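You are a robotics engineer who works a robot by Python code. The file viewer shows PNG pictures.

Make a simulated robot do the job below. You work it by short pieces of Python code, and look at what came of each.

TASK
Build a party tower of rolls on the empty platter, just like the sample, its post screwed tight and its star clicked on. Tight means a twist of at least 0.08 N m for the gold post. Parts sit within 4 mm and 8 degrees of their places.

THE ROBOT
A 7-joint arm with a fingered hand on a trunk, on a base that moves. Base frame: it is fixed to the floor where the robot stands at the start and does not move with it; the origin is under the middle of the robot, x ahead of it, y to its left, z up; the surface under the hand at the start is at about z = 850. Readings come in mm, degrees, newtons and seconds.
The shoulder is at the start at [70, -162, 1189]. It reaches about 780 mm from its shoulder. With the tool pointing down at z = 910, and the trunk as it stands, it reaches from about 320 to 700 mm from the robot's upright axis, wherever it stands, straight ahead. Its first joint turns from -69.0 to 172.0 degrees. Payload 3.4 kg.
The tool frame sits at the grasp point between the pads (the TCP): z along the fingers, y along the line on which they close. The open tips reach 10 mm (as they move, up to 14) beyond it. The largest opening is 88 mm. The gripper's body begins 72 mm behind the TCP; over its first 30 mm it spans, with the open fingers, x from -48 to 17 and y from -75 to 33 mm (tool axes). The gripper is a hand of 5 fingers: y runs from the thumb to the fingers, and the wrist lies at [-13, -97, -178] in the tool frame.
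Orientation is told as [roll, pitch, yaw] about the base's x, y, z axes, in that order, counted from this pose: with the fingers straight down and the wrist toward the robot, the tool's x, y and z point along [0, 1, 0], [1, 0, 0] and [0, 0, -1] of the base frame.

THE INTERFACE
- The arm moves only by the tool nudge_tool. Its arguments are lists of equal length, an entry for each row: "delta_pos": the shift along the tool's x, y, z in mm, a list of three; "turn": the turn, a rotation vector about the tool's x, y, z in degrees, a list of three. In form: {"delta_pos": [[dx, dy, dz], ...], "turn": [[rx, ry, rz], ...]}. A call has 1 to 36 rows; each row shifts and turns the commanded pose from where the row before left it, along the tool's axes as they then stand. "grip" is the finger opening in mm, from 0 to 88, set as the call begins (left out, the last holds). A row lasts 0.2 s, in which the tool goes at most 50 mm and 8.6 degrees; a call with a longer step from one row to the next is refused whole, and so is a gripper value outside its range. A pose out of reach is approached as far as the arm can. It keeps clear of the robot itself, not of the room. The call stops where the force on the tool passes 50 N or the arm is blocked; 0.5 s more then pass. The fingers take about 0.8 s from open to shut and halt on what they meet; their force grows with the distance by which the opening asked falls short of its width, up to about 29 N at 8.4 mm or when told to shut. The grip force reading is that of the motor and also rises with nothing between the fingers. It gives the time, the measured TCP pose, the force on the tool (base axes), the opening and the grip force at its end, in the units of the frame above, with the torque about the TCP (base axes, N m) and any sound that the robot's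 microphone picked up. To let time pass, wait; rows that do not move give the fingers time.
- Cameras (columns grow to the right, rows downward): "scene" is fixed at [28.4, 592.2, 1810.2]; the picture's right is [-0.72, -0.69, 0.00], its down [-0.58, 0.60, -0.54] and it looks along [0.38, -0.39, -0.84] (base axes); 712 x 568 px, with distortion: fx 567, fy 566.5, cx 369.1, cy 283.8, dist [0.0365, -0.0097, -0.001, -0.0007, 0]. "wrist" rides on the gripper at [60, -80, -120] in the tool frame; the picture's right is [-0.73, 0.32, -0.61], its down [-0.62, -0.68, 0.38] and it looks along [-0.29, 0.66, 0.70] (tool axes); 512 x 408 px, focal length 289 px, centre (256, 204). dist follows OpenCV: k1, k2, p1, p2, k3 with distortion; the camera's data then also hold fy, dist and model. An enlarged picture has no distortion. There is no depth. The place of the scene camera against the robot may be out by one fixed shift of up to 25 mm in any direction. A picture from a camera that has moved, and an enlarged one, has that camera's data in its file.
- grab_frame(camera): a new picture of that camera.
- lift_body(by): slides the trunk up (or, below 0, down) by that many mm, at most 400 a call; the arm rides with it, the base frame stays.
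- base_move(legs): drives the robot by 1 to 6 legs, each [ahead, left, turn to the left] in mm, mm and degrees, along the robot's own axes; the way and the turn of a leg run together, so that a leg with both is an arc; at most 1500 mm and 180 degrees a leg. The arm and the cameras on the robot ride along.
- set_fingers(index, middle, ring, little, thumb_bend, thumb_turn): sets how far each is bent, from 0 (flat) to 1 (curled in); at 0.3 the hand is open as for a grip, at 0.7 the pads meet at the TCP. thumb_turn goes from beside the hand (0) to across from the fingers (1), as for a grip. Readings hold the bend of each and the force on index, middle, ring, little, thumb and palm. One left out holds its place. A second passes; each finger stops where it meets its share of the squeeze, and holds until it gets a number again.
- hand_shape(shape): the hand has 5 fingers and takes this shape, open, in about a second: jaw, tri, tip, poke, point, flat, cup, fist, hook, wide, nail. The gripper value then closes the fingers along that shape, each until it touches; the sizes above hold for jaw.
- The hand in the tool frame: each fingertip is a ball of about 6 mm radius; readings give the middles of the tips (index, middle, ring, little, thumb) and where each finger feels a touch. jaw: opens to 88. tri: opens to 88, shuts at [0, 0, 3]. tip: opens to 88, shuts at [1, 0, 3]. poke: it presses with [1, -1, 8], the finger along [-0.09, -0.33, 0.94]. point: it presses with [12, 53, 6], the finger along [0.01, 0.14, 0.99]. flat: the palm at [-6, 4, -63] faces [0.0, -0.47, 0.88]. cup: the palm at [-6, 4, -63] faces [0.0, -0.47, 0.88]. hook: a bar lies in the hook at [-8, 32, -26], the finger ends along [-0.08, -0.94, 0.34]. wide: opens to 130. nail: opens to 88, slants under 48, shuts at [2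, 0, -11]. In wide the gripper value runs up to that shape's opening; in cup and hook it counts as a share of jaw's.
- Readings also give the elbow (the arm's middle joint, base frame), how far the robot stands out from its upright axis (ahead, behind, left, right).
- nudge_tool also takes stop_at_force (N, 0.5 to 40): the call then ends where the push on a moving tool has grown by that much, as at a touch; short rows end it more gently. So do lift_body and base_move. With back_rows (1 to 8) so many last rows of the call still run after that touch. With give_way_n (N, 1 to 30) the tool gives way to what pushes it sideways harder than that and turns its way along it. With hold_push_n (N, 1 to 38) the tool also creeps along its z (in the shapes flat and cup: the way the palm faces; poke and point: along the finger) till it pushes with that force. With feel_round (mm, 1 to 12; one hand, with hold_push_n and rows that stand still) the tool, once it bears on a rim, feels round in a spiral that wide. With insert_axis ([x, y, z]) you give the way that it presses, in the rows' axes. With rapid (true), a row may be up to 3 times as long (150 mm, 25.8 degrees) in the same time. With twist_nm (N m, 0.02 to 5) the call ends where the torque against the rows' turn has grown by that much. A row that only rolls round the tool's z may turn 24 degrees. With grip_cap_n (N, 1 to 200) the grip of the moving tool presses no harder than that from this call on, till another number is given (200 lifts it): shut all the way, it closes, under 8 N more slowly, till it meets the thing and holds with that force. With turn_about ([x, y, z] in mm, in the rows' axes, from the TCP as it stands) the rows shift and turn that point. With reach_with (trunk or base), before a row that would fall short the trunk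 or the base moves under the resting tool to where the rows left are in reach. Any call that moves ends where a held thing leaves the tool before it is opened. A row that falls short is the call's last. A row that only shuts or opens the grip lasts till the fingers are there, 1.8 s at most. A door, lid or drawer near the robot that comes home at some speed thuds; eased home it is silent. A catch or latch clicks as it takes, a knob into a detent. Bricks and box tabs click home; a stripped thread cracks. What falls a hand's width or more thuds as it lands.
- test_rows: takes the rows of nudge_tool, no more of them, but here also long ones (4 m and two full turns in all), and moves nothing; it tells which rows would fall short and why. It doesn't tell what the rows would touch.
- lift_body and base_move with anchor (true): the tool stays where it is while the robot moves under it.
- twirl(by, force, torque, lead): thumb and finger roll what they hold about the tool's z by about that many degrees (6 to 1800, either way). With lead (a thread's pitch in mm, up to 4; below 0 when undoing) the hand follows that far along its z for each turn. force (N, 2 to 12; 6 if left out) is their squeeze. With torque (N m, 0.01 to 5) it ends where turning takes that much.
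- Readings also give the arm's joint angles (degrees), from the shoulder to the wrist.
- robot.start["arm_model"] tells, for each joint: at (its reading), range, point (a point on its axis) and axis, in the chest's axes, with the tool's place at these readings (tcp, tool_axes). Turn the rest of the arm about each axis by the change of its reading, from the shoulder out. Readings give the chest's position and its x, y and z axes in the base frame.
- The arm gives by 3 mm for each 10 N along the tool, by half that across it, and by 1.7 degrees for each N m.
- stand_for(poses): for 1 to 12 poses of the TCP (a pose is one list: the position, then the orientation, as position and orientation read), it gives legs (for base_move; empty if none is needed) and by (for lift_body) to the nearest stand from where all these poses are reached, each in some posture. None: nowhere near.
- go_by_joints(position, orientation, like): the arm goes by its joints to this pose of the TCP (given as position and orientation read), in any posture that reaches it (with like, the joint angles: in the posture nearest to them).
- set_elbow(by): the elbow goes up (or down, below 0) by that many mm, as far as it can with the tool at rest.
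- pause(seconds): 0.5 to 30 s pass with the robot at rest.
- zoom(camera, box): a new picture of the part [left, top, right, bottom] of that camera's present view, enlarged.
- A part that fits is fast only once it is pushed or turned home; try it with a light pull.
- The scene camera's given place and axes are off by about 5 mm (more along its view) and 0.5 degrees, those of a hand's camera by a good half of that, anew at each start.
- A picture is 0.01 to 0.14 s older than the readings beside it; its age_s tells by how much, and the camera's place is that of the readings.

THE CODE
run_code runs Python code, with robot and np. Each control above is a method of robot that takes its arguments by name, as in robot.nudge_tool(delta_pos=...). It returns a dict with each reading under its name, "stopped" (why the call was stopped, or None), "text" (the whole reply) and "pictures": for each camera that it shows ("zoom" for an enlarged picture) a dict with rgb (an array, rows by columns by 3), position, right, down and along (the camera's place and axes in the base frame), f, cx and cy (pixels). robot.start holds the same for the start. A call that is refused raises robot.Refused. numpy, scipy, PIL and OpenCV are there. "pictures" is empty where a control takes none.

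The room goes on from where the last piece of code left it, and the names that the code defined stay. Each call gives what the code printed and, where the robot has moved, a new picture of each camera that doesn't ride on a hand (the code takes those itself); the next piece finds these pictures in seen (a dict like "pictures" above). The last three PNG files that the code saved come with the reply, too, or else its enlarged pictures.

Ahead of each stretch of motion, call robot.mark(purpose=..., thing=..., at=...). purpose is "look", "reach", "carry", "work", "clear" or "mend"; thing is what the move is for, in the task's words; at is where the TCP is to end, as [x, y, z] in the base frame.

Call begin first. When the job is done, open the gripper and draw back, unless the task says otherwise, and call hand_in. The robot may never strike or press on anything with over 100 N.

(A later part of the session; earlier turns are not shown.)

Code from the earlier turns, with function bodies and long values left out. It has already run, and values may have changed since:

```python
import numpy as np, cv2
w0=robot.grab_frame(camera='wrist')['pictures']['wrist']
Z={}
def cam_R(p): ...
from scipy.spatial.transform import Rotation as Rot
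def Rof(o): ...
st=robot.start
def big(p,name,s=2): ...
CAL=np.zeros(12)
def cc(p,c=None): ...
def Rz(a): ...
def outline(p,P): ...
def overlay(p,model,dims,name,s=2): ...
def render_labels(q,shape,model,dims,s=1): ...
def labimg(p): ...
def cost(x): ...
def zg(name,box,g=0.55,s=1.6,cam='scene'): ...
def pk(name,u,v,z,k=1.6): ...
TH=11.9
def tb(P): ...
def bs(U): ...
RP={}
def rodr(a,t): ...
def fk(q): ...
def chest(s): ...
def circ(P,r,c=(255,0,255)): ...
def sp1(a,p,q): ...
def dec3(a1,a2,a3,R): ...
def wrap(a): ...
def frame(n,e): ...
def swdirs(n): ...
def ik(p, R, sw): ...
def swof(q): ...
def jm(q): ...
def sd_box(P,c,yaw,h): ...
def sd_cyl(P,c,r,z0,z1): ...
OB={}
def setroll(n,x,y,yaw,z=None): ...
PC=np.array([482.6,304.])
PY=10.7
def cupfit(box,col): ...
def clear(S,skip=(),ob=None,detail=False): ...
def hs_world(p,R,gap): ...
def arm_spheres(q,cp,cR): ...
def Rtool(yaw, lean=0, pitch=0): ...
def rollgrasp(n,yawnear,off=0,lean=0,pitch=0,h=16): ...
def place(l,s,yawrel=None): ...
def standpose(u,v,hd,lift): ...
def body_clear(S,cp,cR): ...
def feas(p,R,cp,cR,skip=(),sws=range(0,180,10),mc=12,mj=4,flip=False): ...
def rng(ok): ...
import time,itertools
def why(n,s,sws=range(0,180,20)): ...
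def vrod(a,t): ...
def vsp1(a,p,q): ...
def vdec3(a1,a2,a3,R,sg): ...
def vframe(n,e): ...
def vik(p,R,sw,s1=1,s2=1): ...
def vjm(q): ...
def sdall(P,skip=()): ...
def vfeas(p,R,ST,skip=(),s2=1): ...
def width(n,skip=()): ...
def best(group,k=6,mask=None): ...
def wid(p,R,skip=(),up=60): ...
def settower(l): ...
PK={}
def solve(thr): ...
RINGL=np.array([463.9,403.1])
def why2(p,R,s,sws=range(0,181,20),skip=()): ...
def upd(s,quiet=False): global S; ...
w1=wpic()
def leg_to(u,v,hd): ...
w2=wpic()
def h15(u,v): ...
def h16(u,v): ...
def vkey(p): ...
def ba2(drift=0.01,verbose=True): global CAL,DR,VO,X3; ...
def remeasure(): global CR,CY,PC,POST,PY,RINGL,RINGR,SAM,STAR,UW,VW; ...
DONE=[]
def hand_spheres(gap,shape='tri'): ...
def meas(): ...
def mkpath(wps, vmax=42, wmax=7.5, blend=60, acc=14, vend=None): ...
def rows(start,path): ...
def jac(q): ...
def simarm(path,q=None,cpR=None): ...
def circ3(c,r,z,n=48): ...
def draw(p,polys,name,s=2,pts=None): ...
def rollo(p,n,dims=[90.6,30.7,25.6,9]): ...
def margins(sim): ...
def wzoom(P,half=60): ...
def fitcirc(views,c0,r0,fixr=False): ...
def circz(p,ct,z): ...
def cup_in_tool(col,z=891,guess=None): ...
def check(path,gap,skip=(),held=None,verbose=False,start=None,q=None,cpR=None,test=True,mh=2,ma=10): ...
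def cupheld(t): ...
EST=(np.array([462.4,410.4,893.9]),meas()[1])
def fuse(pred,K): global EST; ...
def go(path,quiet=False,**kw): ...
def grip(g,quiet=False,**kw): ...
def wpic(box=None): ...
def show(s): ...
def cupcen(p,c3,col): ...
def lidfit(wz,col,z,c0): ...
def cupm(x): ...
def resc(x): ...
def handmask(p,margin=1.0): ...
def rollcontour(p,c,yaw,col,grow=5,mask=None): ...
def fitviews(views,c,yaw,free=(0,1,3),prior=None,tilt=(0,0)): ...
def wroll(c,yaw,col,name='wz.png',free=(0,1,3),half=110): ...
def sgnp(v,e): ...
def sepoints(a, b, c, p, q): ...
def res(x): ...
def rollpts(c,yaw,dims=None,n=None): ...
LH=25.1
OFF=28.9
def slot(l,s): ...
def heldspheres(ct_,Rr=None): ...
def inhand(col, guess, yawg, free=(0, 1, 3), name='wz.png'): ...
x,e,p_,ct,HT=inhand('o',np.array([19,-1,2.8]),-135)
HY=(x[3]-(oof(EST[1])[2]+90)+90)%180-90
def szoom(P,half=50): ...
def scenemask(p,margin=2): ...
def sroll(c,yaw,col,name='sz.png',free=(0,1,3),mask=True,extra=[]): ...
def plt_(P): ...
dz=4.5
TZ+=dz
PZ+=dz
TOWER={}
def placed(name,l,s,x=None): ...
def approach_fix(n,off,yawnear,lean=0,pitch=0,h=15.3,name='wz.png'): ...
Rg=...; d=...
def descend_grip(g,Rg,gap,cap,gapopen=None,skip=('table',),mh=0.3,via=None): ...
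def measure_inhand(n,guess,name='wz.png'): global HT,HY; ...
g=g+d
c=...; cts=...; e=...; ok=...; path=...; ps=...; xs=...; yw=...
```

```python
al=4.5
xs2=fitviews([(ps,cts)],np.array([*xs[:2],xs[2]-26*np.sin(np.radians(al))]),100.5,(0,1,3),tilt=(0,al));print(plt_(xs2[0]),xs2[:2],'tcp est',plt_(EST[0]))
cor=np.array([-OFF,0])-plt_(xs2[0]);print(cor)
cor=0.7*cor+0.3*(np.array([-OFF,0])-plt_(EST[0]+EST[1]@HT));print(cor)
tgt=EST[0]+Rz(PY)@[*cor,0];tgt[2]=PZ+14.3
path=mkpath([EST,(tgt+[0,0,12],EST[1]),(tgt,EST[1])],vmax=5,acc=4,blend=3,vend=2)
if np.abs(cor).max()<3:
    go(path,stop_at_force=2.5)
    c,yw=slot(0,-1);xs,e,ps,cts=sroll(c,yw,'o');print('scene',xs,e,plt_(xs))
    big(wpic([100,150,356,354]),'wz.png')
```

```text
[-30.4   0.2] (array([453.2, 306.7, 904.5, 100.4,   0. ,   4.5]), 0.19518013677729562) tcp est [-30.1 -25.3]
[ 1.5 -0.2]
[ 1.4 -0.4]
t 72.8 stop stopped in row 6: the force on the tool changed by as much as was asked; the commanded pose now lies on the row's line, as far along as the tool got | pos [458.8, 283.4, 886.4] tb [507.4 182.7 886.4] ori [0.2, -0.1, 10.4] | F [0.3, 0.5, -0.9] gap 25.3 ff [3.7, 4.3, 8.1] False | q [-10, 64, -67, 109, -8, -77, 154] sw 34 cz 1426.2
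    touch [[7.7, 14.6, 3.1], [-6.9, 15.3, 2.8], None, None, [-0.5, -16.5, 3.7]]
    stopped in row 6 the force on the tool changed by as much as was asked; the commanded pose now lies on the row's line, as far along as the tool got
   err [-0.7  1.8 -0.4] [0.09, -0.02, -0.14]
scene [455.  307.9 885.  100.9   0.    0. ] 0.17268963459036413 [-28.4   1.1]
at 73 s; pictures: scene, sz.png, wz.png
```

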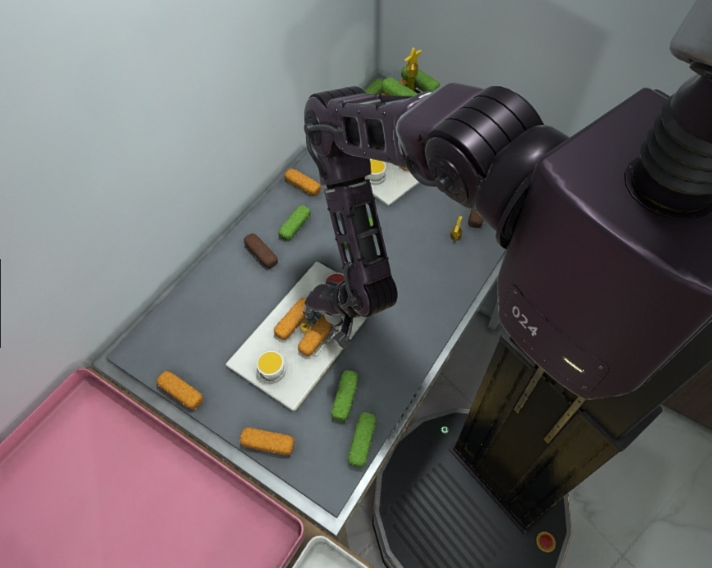

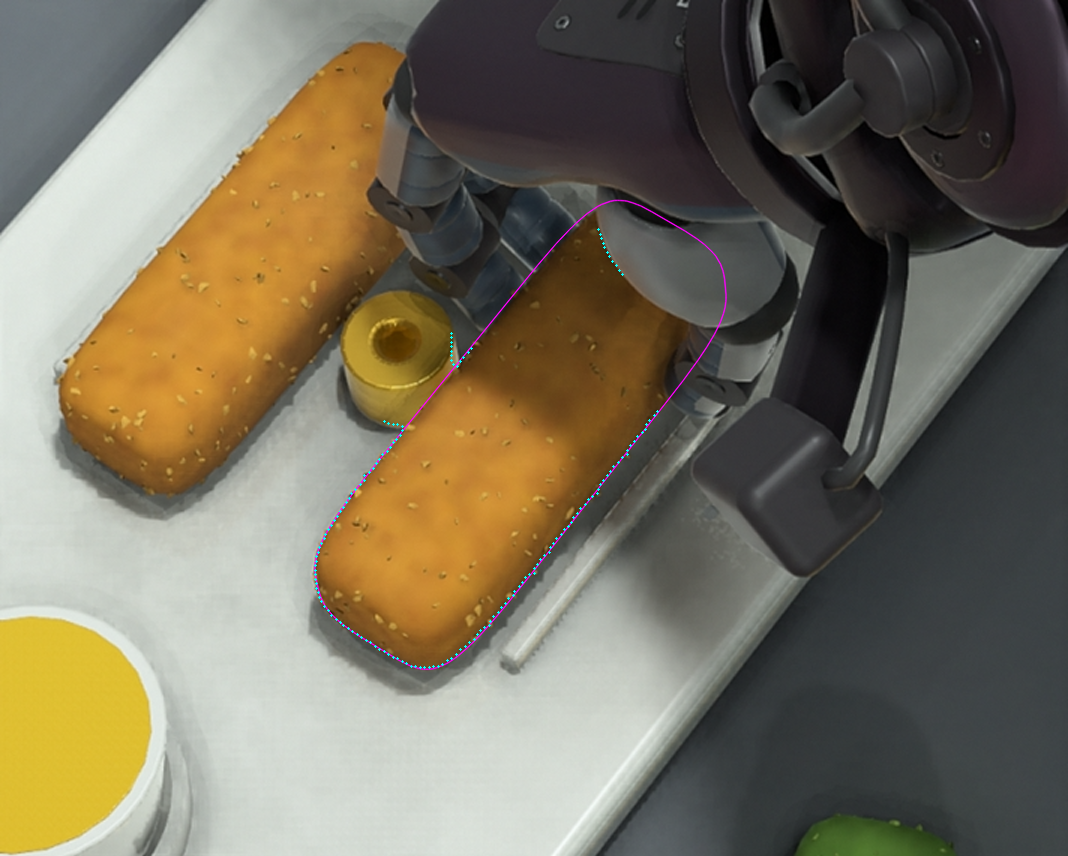

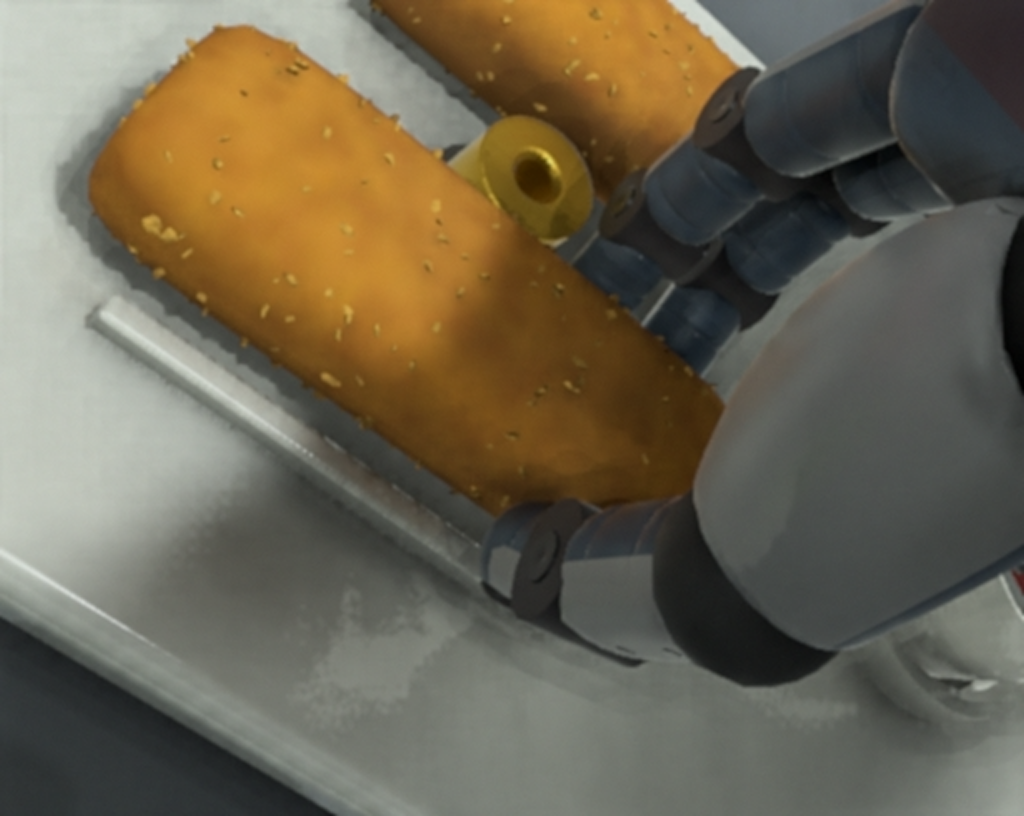

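```python
robot.mark(purpose='clear',thing='orange roll',at=(EST[0]+[0,0,35]).round(1).tolist())
grip(38)
c,yw=slot(0,-1);xs,e,ps,cts=sroll(c,yw,'o',None);print('scene',plt_(xs),xs[3]-yw,e);placed('o3',0,-1,xs)
def place(l,s,yawrel=None):
    c,yw=slot(l,s);return c+[0,0,2.8],Rtool(PY+((0 if l%2==0 else 90) if yawrel is None else yawrel))
G={'o4+':rollgrasp('o4',90),'o5-':rollgrasp('o5',-69),'o5+':rollgrasp('o5',111),'o6':rollgrasp('o6',0),'o1+':rollgrasp('o1',85),'o1l':rollgrasp('o1',85,0,10),
'g1':rollgrasp('g1',0,0,0,5),'g2':rollgrasp('g2',0,18,35,4),'g3':rollgrasp('g3',0),'g3l':rollgrasp('g3',0,0,15),'g4':rollgrasp('g4',0),'g5':rollgrasp('g5',0),'g6':rollgrasp('g6',0),'b1':rollgrasp('b1',73),'b2':rollgrasp('b2',0),'b3':rollgrasp('b3',85),'b4':rollgrasp('b4',0),
'g5r':rollgrasp('g5',200),'g6r':rollgrasp('g6',200),'b4r':rollgrasp('b4',194),'b3-':rollgrasp('b3',-95),'star':(np.array([*STAR,TZ+40]),Rtool(25))}
cur=(*tb(np.array([*chest(S)[0][:2],0]))[:2].round(),round(S['robot x, y, heading'][2]-TH,1),237);print(cur)
ST=np.array([cur]+[s for s in itertools.product(range(-80,241,40),list(range(-230,171,40)),range(0,91,15),(237,))],float)
opts={'o1':['o1+','o1l'],'o4':['o4+'],'o5':['o5+','o5-'],'o6':['o6'],'g1':['g1'],'g3':['g3l'],'g5':['g5','g5r'],'g6':['g6','g6r'],'b1':['b1'],'b2':['b2'],'b3':['b3'],'b4':['b4']}
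def settower(l):
    if l==0: OB.pop('tower',None)
    else: OB['tower']=('box',np.array([*PC,PZ+LH/2*l]),PY,np.array([45,45,LH/2*l]))
PKo={}
for lv in (2,7):
    settower(lv)
    for n,os_ in opts.items():
        for o in os_: PKo[o,lv]=wid(*G[o],up=35)
        PK[n,lv]=np.max([PKo[o,lv] for o in os_],0)
settower(0)
PL={l:np.minimum(wid(*place(l,1),up=35),wid(*place(l,-1),up=35)) for l in range(1,7)}
PL[7]=np.minimum(wid(*place(7,1),('post',),up=50),wid(*place(7,-1),('post',),up=50))
settower(7)
FXo={('post',y):wid(np.array([*POST,1078.]),Rtool(TH+y),('post',),up=175) for y in(0,45,90)}
FXo.update({('postin',y):wid(np.array([*PC,1085.]),Rtool(TH+y),('post','tower'),up=175) for y in(0,45,90,135)})
FX={'post':np.max([v for k,v in FXo.items() if k[0]=='post'],0),'postin':np.max([v for k,v in FXo.items() if k[0]=='postin'],0),'g2':wid(*G['g2'],('post',),up=35),'g4':wid(*G['g4'],('post',),up=35),'star':wid(*G['star'],('post',),up=35),'staron':wid(np.array([*PC,1130]),Rtool(PY),('post',),up=30)}
settower(0)
print({k:int(v[0]) for k,v in PKo.items() if k[1]==2},{k:int(v[0]) for k,v in PL.items()})
def solve(thr,k0,c0=None):
    BIG=1e6
    def step(c,w):
        i=int(np.argmin(c));pen=np.where(w>=thr,0.02*(12-np.minimum(w,12)),BIG)
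        D=np.linalg.norm(ST[:,:2]-ST[i,:2],axis=1)/1000+np.abs(ST[:,2]-ST[i,2])/300
        mv=c[i]+1+D;return np.minimum(c,mv)+pen,np.where(c<=mv,np.arange(len(c)),i)
    c0=np.full(len(ST),50.);c0[0]=0
    cur={frozenset(n for n in DONE if n in opts):(c0,[[] for _ in ST])}
    for k in range(k0,14):
        l=k//2;col='ogb'[l%3];nx={}
        for used,(c,H) in cur.items():
            for n in opts:
                if n[0]!=col or n in used: continue
                if n=='b3' and 'b4' not in used: continue
                if n=='g6' and 'g5' not in used: continue
                c1,b1=step(c,PK[n,2 if l<3 else 7]);c2,b2=step(c1,PL[l])
                H2=[H[b1[b2[s]]]+[(n,b2[s],s)] if c2[s]<c2.min()+3 else [] for s in range(len(ST))]
                key=used|{n}
                if key in nx:
                    c0,H0=nx[key];m=c2<c0;nx[key]=(np.where(m,c2,c0),[H2[s] if m[s] else H0[s] for s in range(len(ST))])
                else: nx[key]=(c2,H2)
        cur=nx
    (c,H),=cur.values()
    for n,a,b in [('post',FX['post'],FX['postin']),('g2',FX['g2'],PL[7]),('g4',FX['g4'],PL[7]),('star',FX['star'],FX['staron'])]:
        c1,b1=step(c,a);c,b2=step(c1,b);H=[H[b1[b2[s]]]+[(n,b2[s],s)] for s in range(len(ST))]
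    i=np.argmin(c);print('thr',thr,'cost',c[i])
    for k,(n,a,b) in enumerate(H[i]): print('  L',(k+k0)//2+1,n,ST[a],(PK[n,7][a] if n in opts else FX[n][a]),ST[b] if a!=b else '',PL[min((k+k0)//2,7)][b])
solve(4,2);solve(6,2)
```

```text
t 74.2 stop None | pos [458.7, 283.5, 886.2] tb [507.3 182.8 886.2] ori [0.2, -0.1, 10.4] | F [0.2, -0.1, 0.8] gap 37.9 ff [0.1, 0.2, 0.1] False | q [-10, 64, -67, 109, -7, -77, 154] sw 34 cz 1426.2
    mean force [0.12, -0.09, 0.17]
scene [-28.7   1.1] 0.2827377515823457 0.18188727825125636
(np.float64(111.0), np.float64(147.0), 71.5, 237)
{('o1+', 2): 0, ('o1l', 2): 0, ('o4+', 2): 15, ('o5+', 2): 14, ('o5-', 2): 0, ('o6', 2): 0, ('g1', 2): 0, ('g3l', 2): 19, ('g5', 2): 4, ('g5r', 2): 6, ('g6', 2): 0, ('g6r', 2): 8, ('b1', 2): 0, ('b2', 2): 0, ('b3', 2): 0, ('b4', 2): 0} {1: 8, 2: 2, 3: 4, 4: 0, 5: 3, 6: 0, 7: 1}
thr 4 cost 10.583603641279584
  L 2 g3 [111.  147.   71.5 237. ] 19 [ 240. -150.   60.  237.] 12
  L 2 g1 [ 240. -150.   60.  237.] 13  12
  L 3 b1 [ 240. -150.   60.  237.] 7 [ -40. -110.   60.  237.] 15
  L 3 b2 [ -40. -110.   60.  237.] 11  15
  L 4 o1 [200.  50.  60. 237.] 12  12
  L 4 o4 [200.  50.  60. 237.] 13  12
  L 5 g5 [-80. -70.  60. 237.] 15  7
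  L 5 g6 [-80. -70.  60. 237.] 14  7
  L 6 b4 [-80. -70.  60. 237.] 13  10
  L 6 b3 [-80. -70.  60. 237.] 8  10
  L 7 o6 [-80. -70.  60. 237.] 16 [-80. 170.  90. 237.] 4
  L 7 o5 [-80. 170.  90. 237.] 5  4
  L 8 post [120. -70.  45. 237.] 5  8
  L 8 g2 [120. -70.  45. 237.] 14 [  40. -150.   30.  237.] 12
  L 9 g4 [  40. -150.   30.  237.] 14  12
  L 9 star [  40. -150.   30.  237.] 11  12
thr 6 cost 11.10390567596192
  L 2 g3 [120. 130.  60. 237.] 18  13
  L 2 g5 [120. 130.  60. 237.] 3  13
  L 3 b1 [120. 130.  60. 237.] 16 [  0. 170.  45. 237.] 14
  L 3 b4 [  0. 170.  45. 237.] 13  14
  L 4 o5 [  0. 170.  45. 237.] 7 [ 200. -110.   30.  237.] 14
  L 4 o1 [ 200. -110.   30.  237.] 6  14
  L 5 g1 [ 200. -110.   30.  237.] 17 [-40.  10.  30. 237.] 7
  L 5 g6 [-40.  10.  30. 237.] 13  7
  L 6 b2 [-40.  10.  30. 237.] 17  10
  L 6 b3 [-40.  10.  30. 237.] 8  10
  L 7 o4 [160. 130.  45. 237.] 12 [-80.  50.  15. 237.] 10
  L 7 o6 [-80.  50.  15. 237.] 16  10
  L 8 post [-80.  50.  15. 237.] 9 [200.  50.  15. 237.] 9
  L 8 g2 [200.  50.  15. 237.] 16  9
  L 9 g4 [200.  50.  15. 237.] 13  9
  L 9 star [-80. -30.  15. 237.] 15  0
at 74 s; pictures: scene, 228_zoom.png
```

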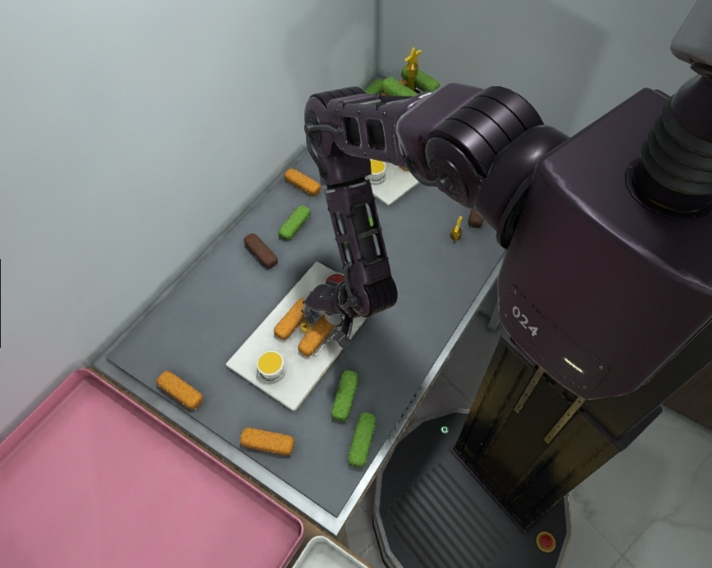

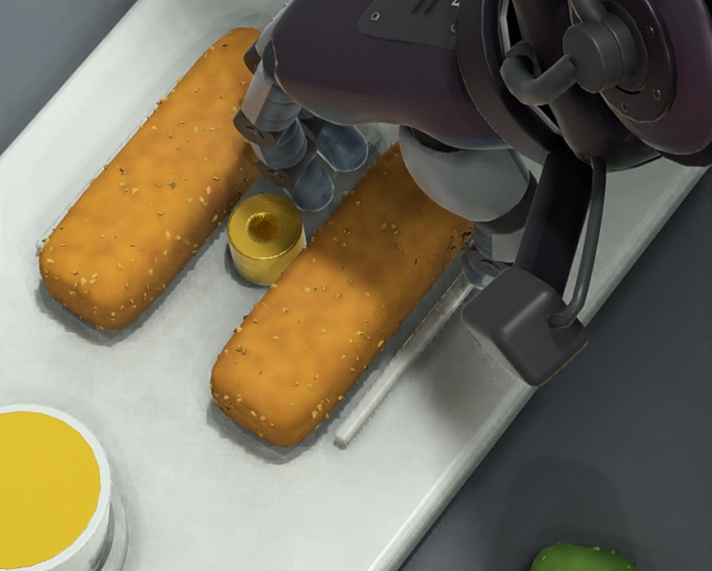

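```python
g,Rg=rollgrasp('g3',0,0,12,h=15.3)
path=mkpath([EST,(EST[0]+[0,0,38],EST[1]),(bs([640,110,935]),Rtool(TH+2,10)),(g+[0,0,30],Rg)],blend=35,wmax=7)
full=path+mkpath([path[-1],(g,Rg)],vmax=20)
ok=check(full,40,skip=('table',),mh=0.5);qg=simarm(full)[-1][0]
for s_ in(1,-1):
    c,yw=slot(1,s_);Rp=Rtool(PY+90,12);pp=c+[0,0,2.8]
    p2=mkpath([(g,Rg),(g+[0,0,40],Rg),(bs([660,130,945]),Rtool(TH+30,12)),(pp+[0,0,36],Rp),(pp+[0,0,12],Rp)],vmax=36,wmax=7.5,acc=9,blend=30)
    check(p2+[(pp+[0,0,1],Rp)],29,skip=('table','g3'),held=heldspheres(np.array([0,0,2.8]),Rp.T@Rtool(PY+90)),q=qg,cpR=chest(S))
    sim=simarm(p2,qg);print(np.array([q for q,e in sim])[::2].round())
```

```text
14 rows; hand (2.0, 'socket', 9, 0) arm (41.0, 'post', 0, 13) held  ikerr 0.3 margins [ 2. 18.] q end [-17.  72. -70.  64. -11. -30. 160.] sw 3
18 rows; hand (13.1, 'T0-1', 9, 17) arm (41.2, 'post', 0, 0) held [(1.4, 'T0+1', 3, 17), (12.4, 'T0+1', 3, 16)] ikerr 0.3 margins [10. 34.] q end [-11.  78. -68. 102. -57. -33. 116.] sw 20
[[-17.  73. -70.  66. -11. -30. 160.]
 [-19.  80. -70.  77. -12. -35. 162.]
 [-17.  85. -70.  90. -18. -42. 153.]
 [-15.  87. -68.  99. -23. -46. 143.]
 [-15.  86. -69. 103. -34. -47. 137.]
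 [-14.  86. -69. 106. -43. -45. 130.]
 [-13.  85. -68. 108. -50. -40. 122.]
 [-11.  84. -68. 108. -54. -35. 115.]
 [-11.  80. -68. 104. -56. -34. 116.]]
18 rows; hand (10.6, 'T0-1', 9, 17) arm (41.2, 'post', 0, 0) held [(1.4, 'T0+1', 3, 17), (12.4, 'T0+1', 3, 16)] ikerr 0.2 margins [10. 33.] q end [-17.  80. -72. 100. -70. -40. 129.] sw 2
[[-17.  73. -70.  66. -11. -30. 160.]
 [-19.  80. -70.  77. -12. -35. 162.]
 [-17.  85. -70.  90. -18. -42. 153.]
 [-15.  87. -69.  99. -24. -46. 144.]
 [-17.  87. -70. 103. -37. -48. 141.]
 [-18.  87. -71. 105. -50. -48. 138.]
 [-18.  87. -72. 107. -61. -46. 133.]
 [-18.  85. -72. 106. -68. -42. 129.]
 [-17.  82. -72. 102. -69. -41. 129.]]
at 74 s; pictures: scene
```

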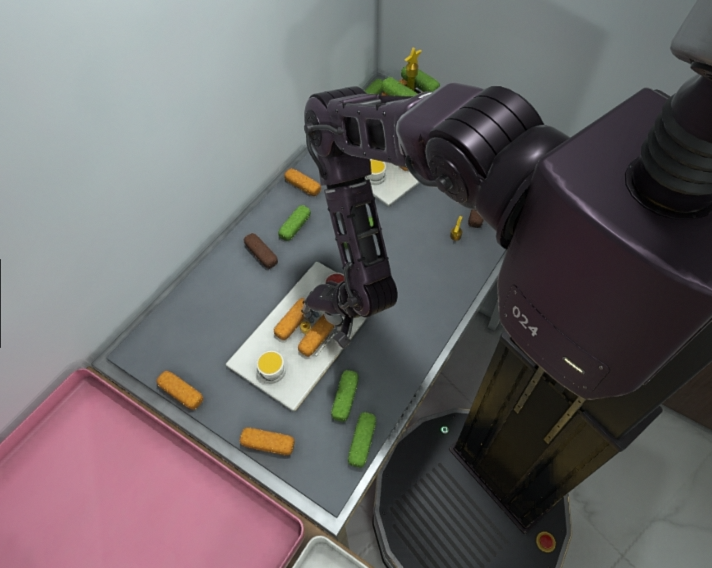

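```python
def measure_inhand(n,guess=np.array([0,-0.5,2.8]),name='wz.png'):
    global HT,HR
    yh=np.degrees(np.arctan2(EST[1][1,1],EST[1][0,1]))+90
    c=EST[0]+EST[1]@guess;c[2]=TZ+12.6
    x,e,p_,ct=wroll(c,yh,n[0],name,half=125);HT=(x[:3]-EST[0])@EST[1];hy=(x[3]-yh+90)%180-90;HR=EST[1].T@Rz(yh+hy)
    print('in hand',HT,'yaw',round(hy,1),'e',round(e,2),len(ct));return x
def place_pose(l,s,yawrel=None):
    c,yw=slot(l,s);yr=(0 if l%2==0 else 90) if yawrel is None else yawrel
    Rp=Rz(PY+yr+90)@HR.T;return c-Rp@HT,Rp
def held(): return heldspheres(HT,HR)
robot.mark(purpose='reach',thing='green roll',at=g.round(1).tolist())
go(path)
g,Rg,d,e=approach_fix('g3',0,0,12)
if e<0.5 and np.linalg.norm(d)<4:
    g=g+d;setroll('g3',*(np.array(RP['g3'])+[d[0],d[1],0]))
    if descend_grip(g,Rg,25,6): x=measure_inhand('g3')
```

```text
t 76.8 stop None | pos [695.1, 154.8, 906.6] tb [712.1   8.1 906.6] ori [-12.2, 0.1, 14.8] | F [0.3, 0.9, 0.0] gap 37.8 ff [0.0, 0.0, 0.0] False | q [-22, 79, -68, 74, -11, -33, 162] sw 1 cz 1425.6
   err [1.6 0.2 1. ] [-0.22, 0.05, 0.17]
wrist sees g3 off by (tool) [ 0.2 -3.3 -0. ] yaw -0.2 e 0.25 184
4 rows; hand (2.5, 'g3', 25, 2) arm (41.0, 'post', 0, 3) held  ikerr 0.3 margins [11. 45.] q end [-19.  72. -67.  65. -11. -30. 159.] sw 4
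t 79.2 stop None | pos [690.8, 153.5, 876.2] tb [707.6   7.8 876.2] ori [-12.2, 0.1, 14.8] | F [0.2, 1.2, -0.3] gap 27.2 ff [2.5, 3.1, 5.6] False | q [-19, 72, -67, 66, -11, -31, 158] sw 4 cz 1425.6
    mean force [0.26, 0.13, 0.07]
    touch [[7.7, 14.8, 3.0], [-6.6, 15.3, 3.7], None, None, [-0.6, -16.1, 2.1]]
in hand [ 0.8 -0.6  2.9] yaw -0.5 e 0.18 111
at 79 s; pictures: scene, wz.png
```

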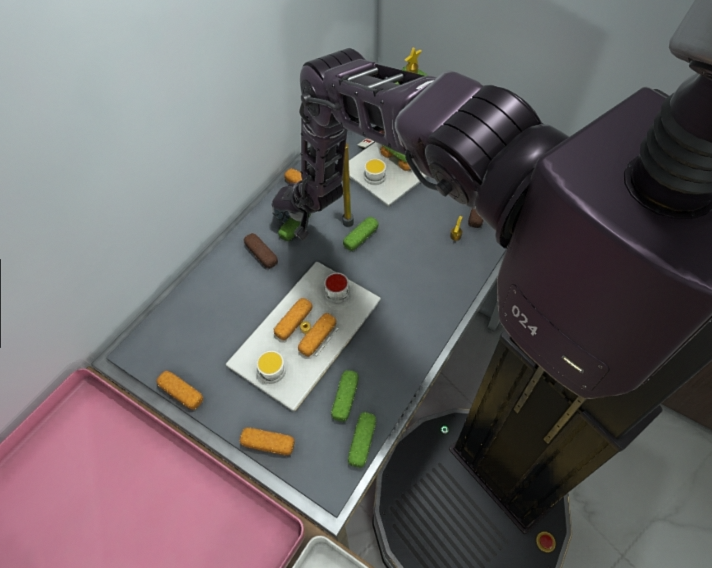

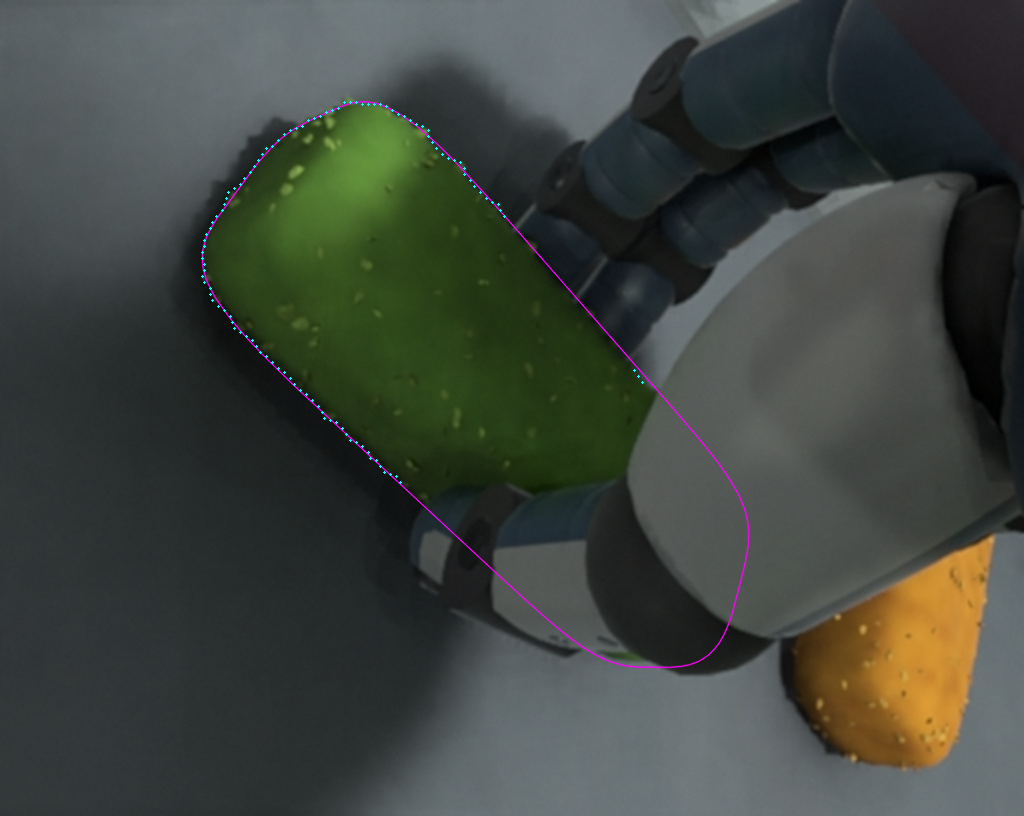

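```python
def hover_measure(col,l,s):
    c,yw=slot(l,s);cg=EST[0]+EST[1]@HT;yh=np.degrees(np.arctan2(*(EST[1]@HR)[1::-1,0]))
    xw,e,pw,ctw=wroll(cg,yh,col,half=125);xt=fitviews([(pw,ctw)],xw[:3],xw[3],(0,1,3,5))
    xs,es,ps,cts=sroll(cg,yh,col)
    r=lambda x:(plt_(x)-plt_(c)).round(1).tolist()+[round(float((x[3]-yw+90)%180-90),1)]
    print('vs slot: kin',r([*cg,yh]),'wrist',r(xw),round(e,2),len(ctw),'tilt',xt[0][5].round(1),'scene',r(xs),round(es,2),len(cts),'height',round(cg[2]-c[2],1))
    return np.array(r([*cg,yh])),np.array(r(xw)),np.array(r(xs))
OB.pop('g3');pp,Rp=place_pose(1,1)
path=mkpath([EST,(EST[0]+[0,0,40],EST[1]),(bs([660,130,945]),Rtool(TH+30,12)),(pp+[0,0,34],Rp),(pp+[0,0,9],Rp)],vmax=36,wmax=7.5,acc=8,blend=30)
if check(path+[(pp+[0,0,1],Rp)],29,skip=('table',),held=held()):
    robot.mark(purpose='carry',thing='green roll',at=pp.round(1).tolist())
    go(path);k_,w_,s_=hover_measure('g',1,1)
```

```text
19 rows; hand (13.5, 'T0-1', 9, 18) arm (41.0, 'post', 0, 0) held [(1.3, 'T0+1', 0, 18), (9.3, 'T0+1', 0, 17)] ikerr 0.2 margins [11. 34.] q end [-13.  78. -64. 102. -57. -32. 115.] sw 21
t 83.3 stop None | pos [479.1, 338.8, 921.1] tb [538.7 232.7 921.1] ori [-12.0, -0.1, 101.1] | F [-0.1, 0.1, -0.3] gap 26.9 ff [2.7, 2.5, 5.1] False | q [-11, 80, -68, 103, -58, -34, 116] sw 19 cz 1427.2
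    touch [[8.3, 14.8, 3.0], [-7.0, 15.8, 4.5], None, None, [0.9, -16.1, 2.8]]
   err [ 1.2 -2.2 -1.1] [0.13, 0.13, 0.07]
vs slot: kin [0.5, -1.4, 0.0] wrist [-2.0, -1.1, -1.0] 0.2 121 tilt 3.4 scene [1.1, -0.8, -0.6] 0.19 106 height 8.3
at 83 s; pictures: scene, wz.png, sz.png
```

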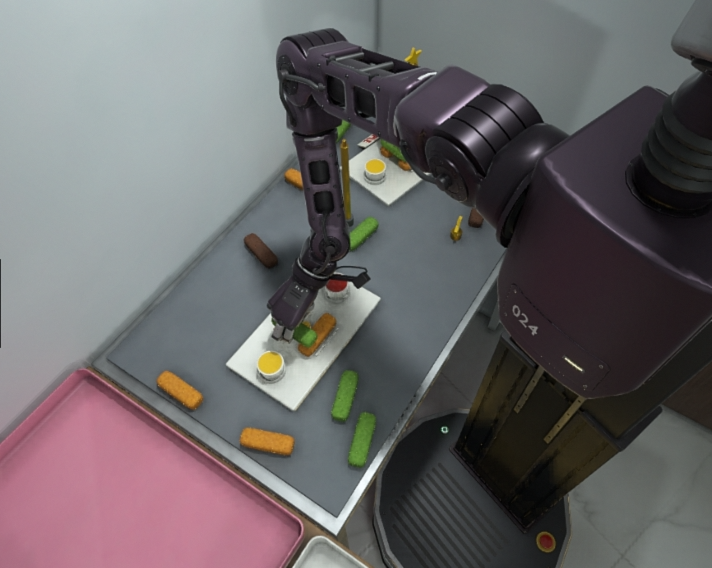

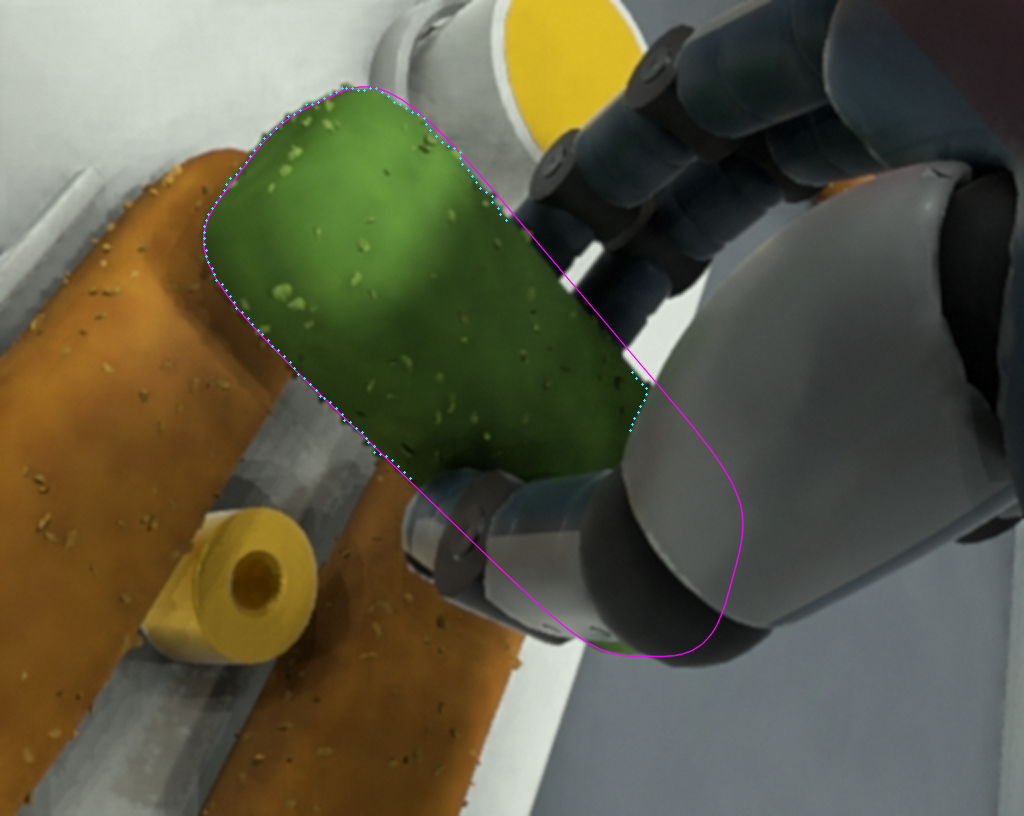

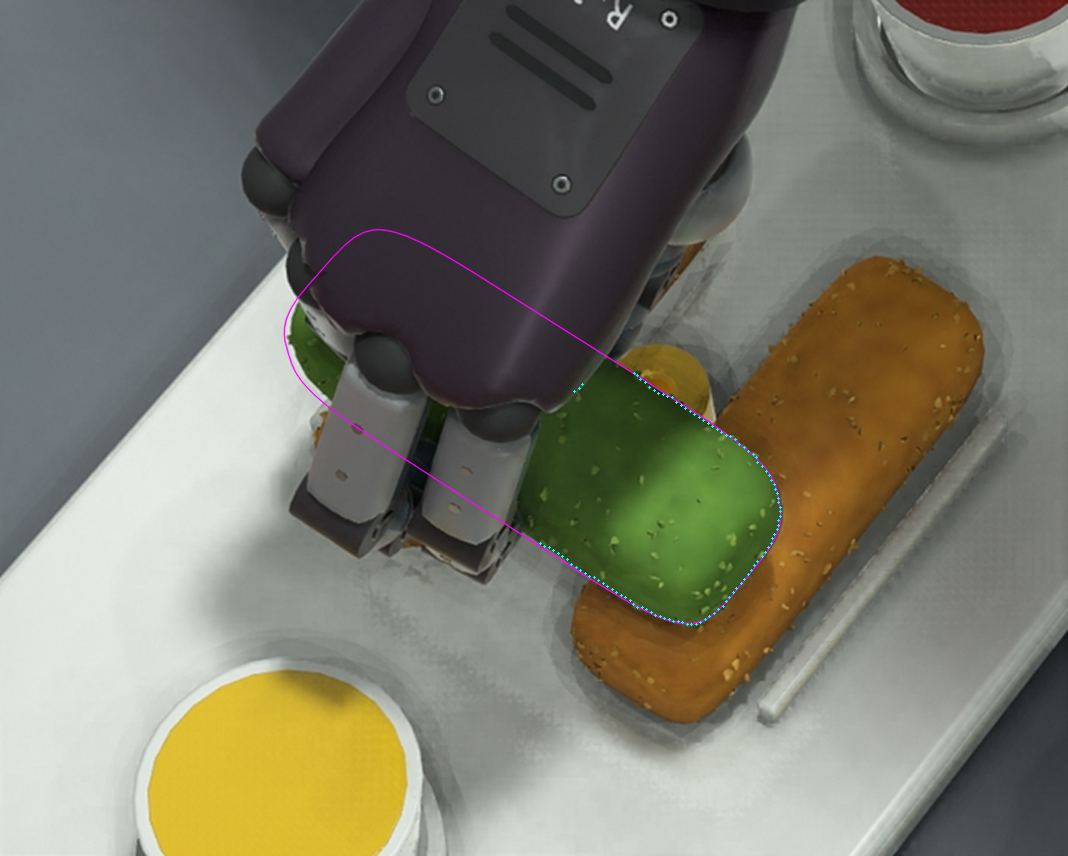

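```python
cg=EST[0]+EST[1]@HT;yh=np.degrees(np.arctan2(*(EST[1]@HR)[1::-1,0]));print(yh,(EST[1]@HR).round(3).tolist(),HT)
pw=wzoom(cg,125);ctw=rollcontour(pw,cg,yh,'g',mask=handmask(pw))
for fr in [(0,1,3),(0,1,2,3),(0,1,3,5),(0,1,3,4)]:
    x,e,P=fitviews([(pw,ctw)],cg,yh,fr);print(fr,(x[:3]-EST[0])@EST[1],x[3:],round(e,2))
c,yw=slot(0,-1)
draw(pw,[outline(cc(pw),rollpts(cg,yh)),circ3(PC,10,PZ+15.5),outline(cc(pw),rollpts(*TOWER[0,-1])),circ3(RINGL+[-1.2,-1.2],21.3,PZ+35)],'wz.png');
```

```text
-169.4709199858344 [[-0.983, 0.183, 0.001], [-0.183, -0.983, -0.001], [0.001, -0.002, 1.0]] [ 0.8 -0.6  2.9]
(0, 1, 3) [ 3.3 -0.2  2.4] [-170.6    0.     0. ] 0.21
(0, 1, 2, 3) [3.  1.7 6.3] [-171.8    0.     0. ] 0.16
(0, 1, 3, 5) [ 3.  -0.3  2.5] [-172.9    0.     3.4] 0.24
(0, 1, 3, 4) [ 3.5 -0.8  2.4] [-171.5   12.4    0. ] 0.18
at 83 s; pictures: wz.png
```

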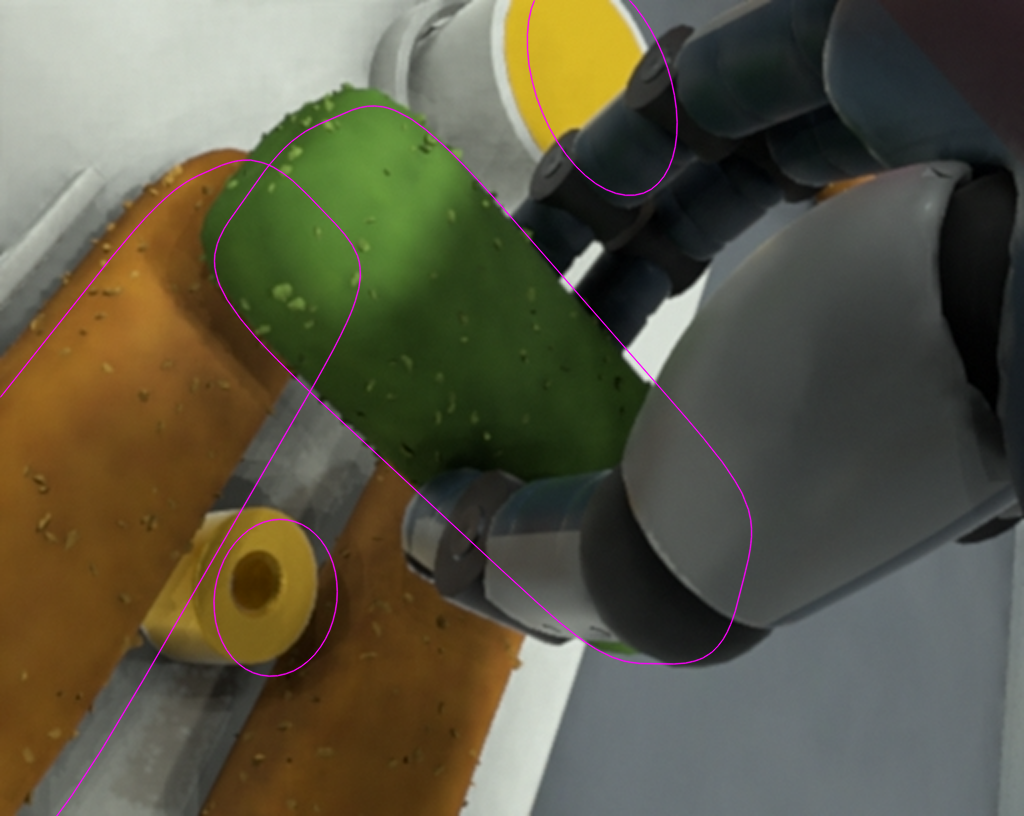

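```python
def mount(p): return ((np.array(p['position'])-p['toolP'])@p['toolR']),cam_R(p)@p['toolR']
M0=mount(w0)
for nm,p in [('w0',w0),('w1',w1),('w2',w2),('w3a',Z['w3a']),('sock1',Z['sock1']),('p_',p_),('pw',pw)]:
    a,b=mount(p);print(nm,a,np.degrees(Rot.from_matrix(b.T@M0[1]).as_rotvec()).round(2).tolist())
r=robot.grab_frame(camera='wrist');print({k:v for k,v in r.items() if k!='pictures'});print(S['position'],S['orientation'])
```

```text
w0 [  57.7  -79.7 -119.7] [0.0, 0.0, 0.0]
w1 [  58.5  -78.8 -121.5] [-0.13, -0.12, -0.07]
w2 [  58.6  -81.  -121. ] [-0.07, 0.08, -0.1]
w3a [  57.9  -79.8 -119.5] [0.08, 0.25, -0.11]
sock1 [  57.4  -79.2 -121.6] [-0.09, 0.08, -0.1]
p_ [  59.9  -79.4 -121.1] [0.08, 0.22, -0.01]
pw [  60.   -80.  -120.7] [-0.13, -0.06, -0.08]
{'stopped': None, 'text': 'taken', 'taken': ''}
[479.1, 338.8, 921.1] [-12.0, -0.1, 101.1]
at 83 s; pictures: none, as the robot has not moved
```

```python
MS=[mount(p) for p in (w0,w1,w2,Z['w3a'],Z['sock1'],p_,pw)]
MP=np.mean([m[0] for m in MS],0);MR=Rot.from_matrix([m[1] for m in MS]).mean().as_matrix();print(MP)
MPuse=MP+[-0.3,0,0.4]
def wpic(box=None):
    p=(robot.grab_frame(camera='wrist')['pictures']['wrist'] if box is None else robot.zoom(camera='wrist',box=[int(round(b)) for b in box])['pictures']['zoom'])
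    p=dict(p);p['position']=EST[0]+EST[1]@MPuse;p['right'],p['down'],p['along']=MR@EST[1].T
    p['toolR']=EST[1];p['toolP']=EST[0].copy();return p
def meas():
    if '_m' not in S:
        p=robot.grab_frame(camera='wrist')['pictures']['wrist'];Rc=cam_R(p).T@MR;Rm=Rof(S['orientation'])
        R=Rot.from_matrix([Rc,Rm]).mean().as_matrix();pc=np.array(p['position'])-R@MP
        S['_m']=((pc+np.array(S['position']))/2,R)
    return S['_m'][0].copy(),S['_m'][1].copy()
def show(s):
    U=tb(s['position']);o=s['orientation']
    print('t',s['clock'],'stop',(s['stopped'] or '')[:60],'| pos',s['position'],'tb',U,'ori',o,'| F',s['contact_force'],'gap',s['finger_gap'],'ff',[s['finger forces'][i] for i in(0,1,4)],s['finger forces'][2]+s['finger forces'][3]+s['finger forces'][5]>0.6,'| q',np.round(s['joint angles']).astype(int).tolist(),'sw',round(swof(np.array(s['joint angles']))),'cz',s['chest position'][2])
    for k in s:
        if k not in st and k not in('text','_m',"joints allow a turn about the tool's z of") and not k.startswith('stopped in'): print('   ',k,s[k])
print(meas()[0],EST[0])
k_,w_,s_=hover_measure('g',1,1)
pw=wzoom(cg,125);draw(pw,[outline(cc(pw),rollpts(cg,yh)),circ3(PC,10,PZ+15.5),outline(cc(pw),rollpts(*TOWER[0,-1])),circ3(RINGL+[-1.2,-1.2],21.3,PZ+35)],'wz.png');
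```

```text
[  58.6  -79.7 -120.7]
[478.5 338.6 921. ] [478.6 339.7 921.5]
vs slot: kin [0.5, -1.4, 0.0] wrist [-0.5, -1.1, -1.0] 0.2 110 tilt 3.5 scene [1.1, -0.8, -0.5] 0.17 106 height 8.3
at 83 s; pictures: sz.png, wz.png
```

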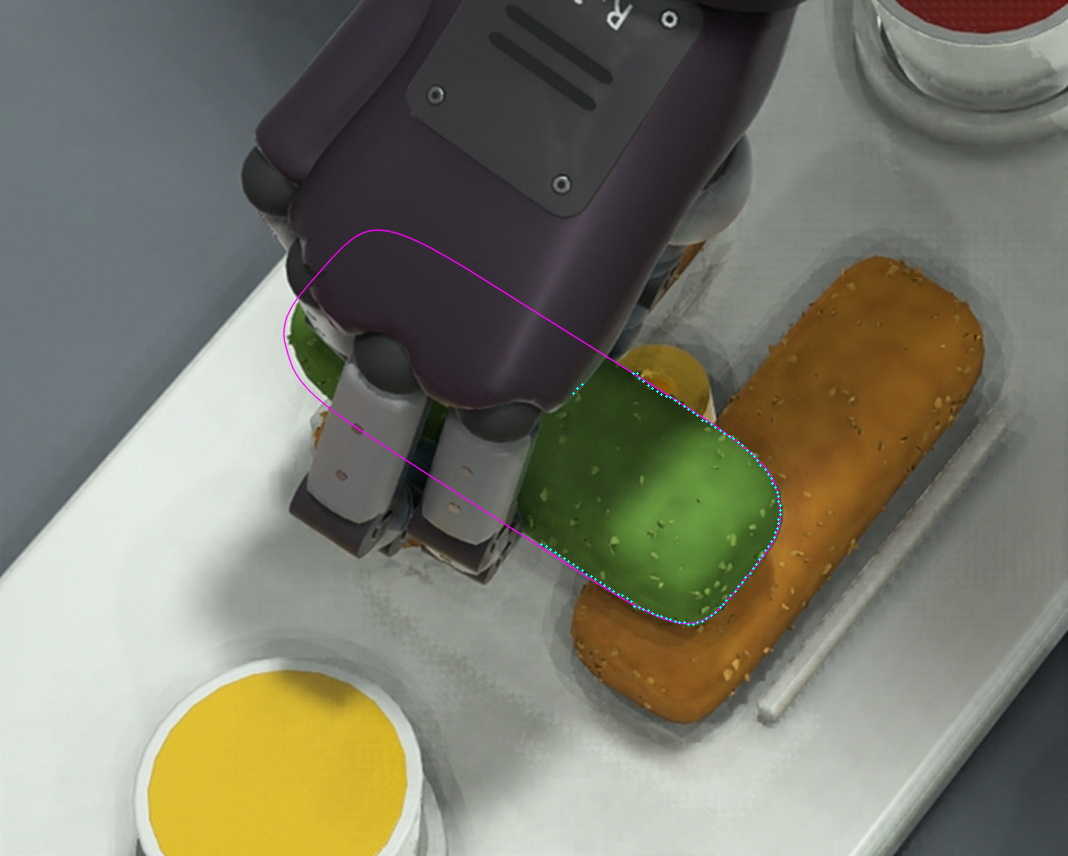

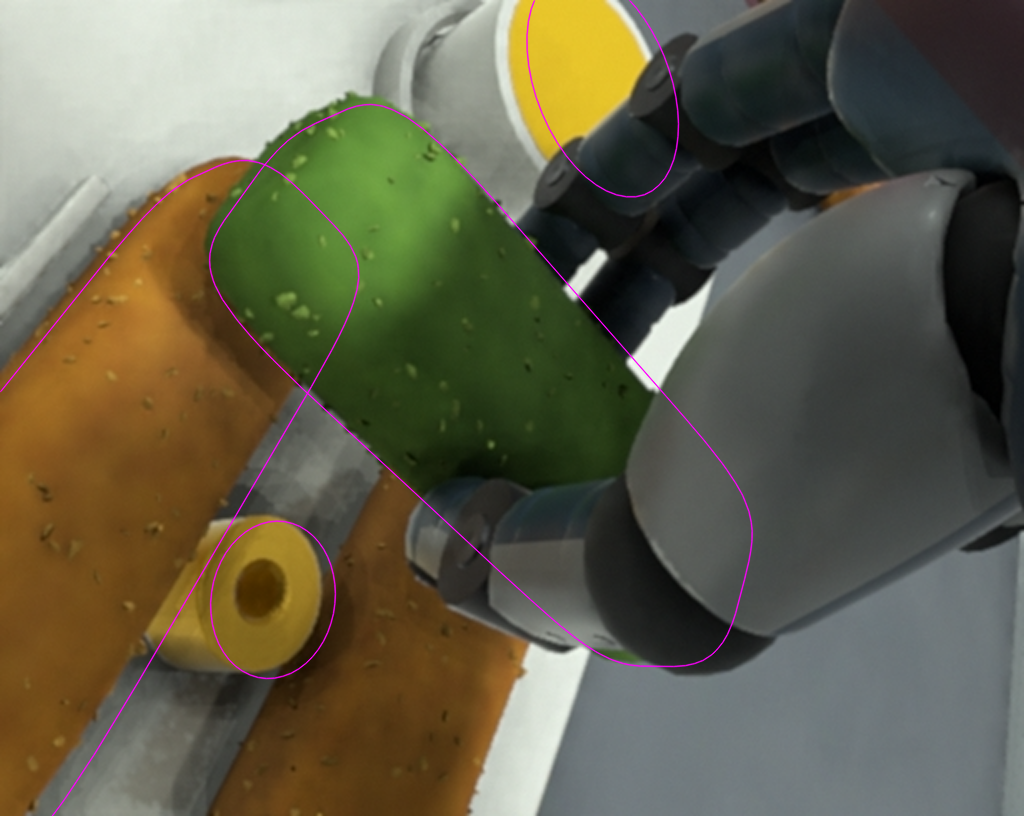

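```python
def set_down(n,l,s,cor,dyaw=0,gapopen=38,extra=2.0,force=2.2):
    c,yw=slot(l,s);R=Rz(dyaw)@EST[1];cg=EST[0]+EST[1]@HT;tg=cg+Rz(PY)@[*cor,0];tg[2]=c[2]-extra;tgt=tg-R@HT
    path=mkpath([EST,(tgt+[0,0,min(6,(EST[0][2]-tgt[2])*0.55)],R),(tgt,R)],vmax=4,acc=4,blend=2,vend=2)
    go(path,quiet=True,stop_at_force=force);h=(EST[0]+EST[1]@HT)[2]-c[2];print('down: stopped' if S['stopped'] else 'down: NO stop','height',round(h,1),S['contact_force'],S['finger forces'])
    return h
def release(n,l,s,gapopen=38):
    robot.mark(purpose='clear',thing={'o':'orange','g':'green','b':'brown'}[n[0]]+' roll',at=(EST[0]+[0,0,35]).round(1).tolist())
    grip(gapopen,quiet=True);c,yw=slot(l,s)
    try:
        xs,e,ps,cts=sroll(c,yw,n[0]);print('released: vs slot',plt_(xs)-plt_(c),round(xs[3]-yw,1),'e',round(e,2),len(cts),'gap',S['finger_gap'],S['finger forces'])
    except Exception as ex: print('no scene fit',ex)
    placed(n,l,s)
h=set_down('g3',1,1,[-1.0,0.9],0.5)
if S['stopped'] and abs(h)<3: release('g3',1,1)
```

```text
down: stopped height -0.7 [-0.3, -0.6, 1.1] [2.8, 3.1, 0.0, 0.1, 5.8, 0.0]
released: vs slot [0.4 1.1] 1.3 e 0.17 122 gap 38.0 [0.1, 0.1, 0.0, 0.0, 0.0, 0.0]
at 86 s; pictures: scene, sz.png
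```

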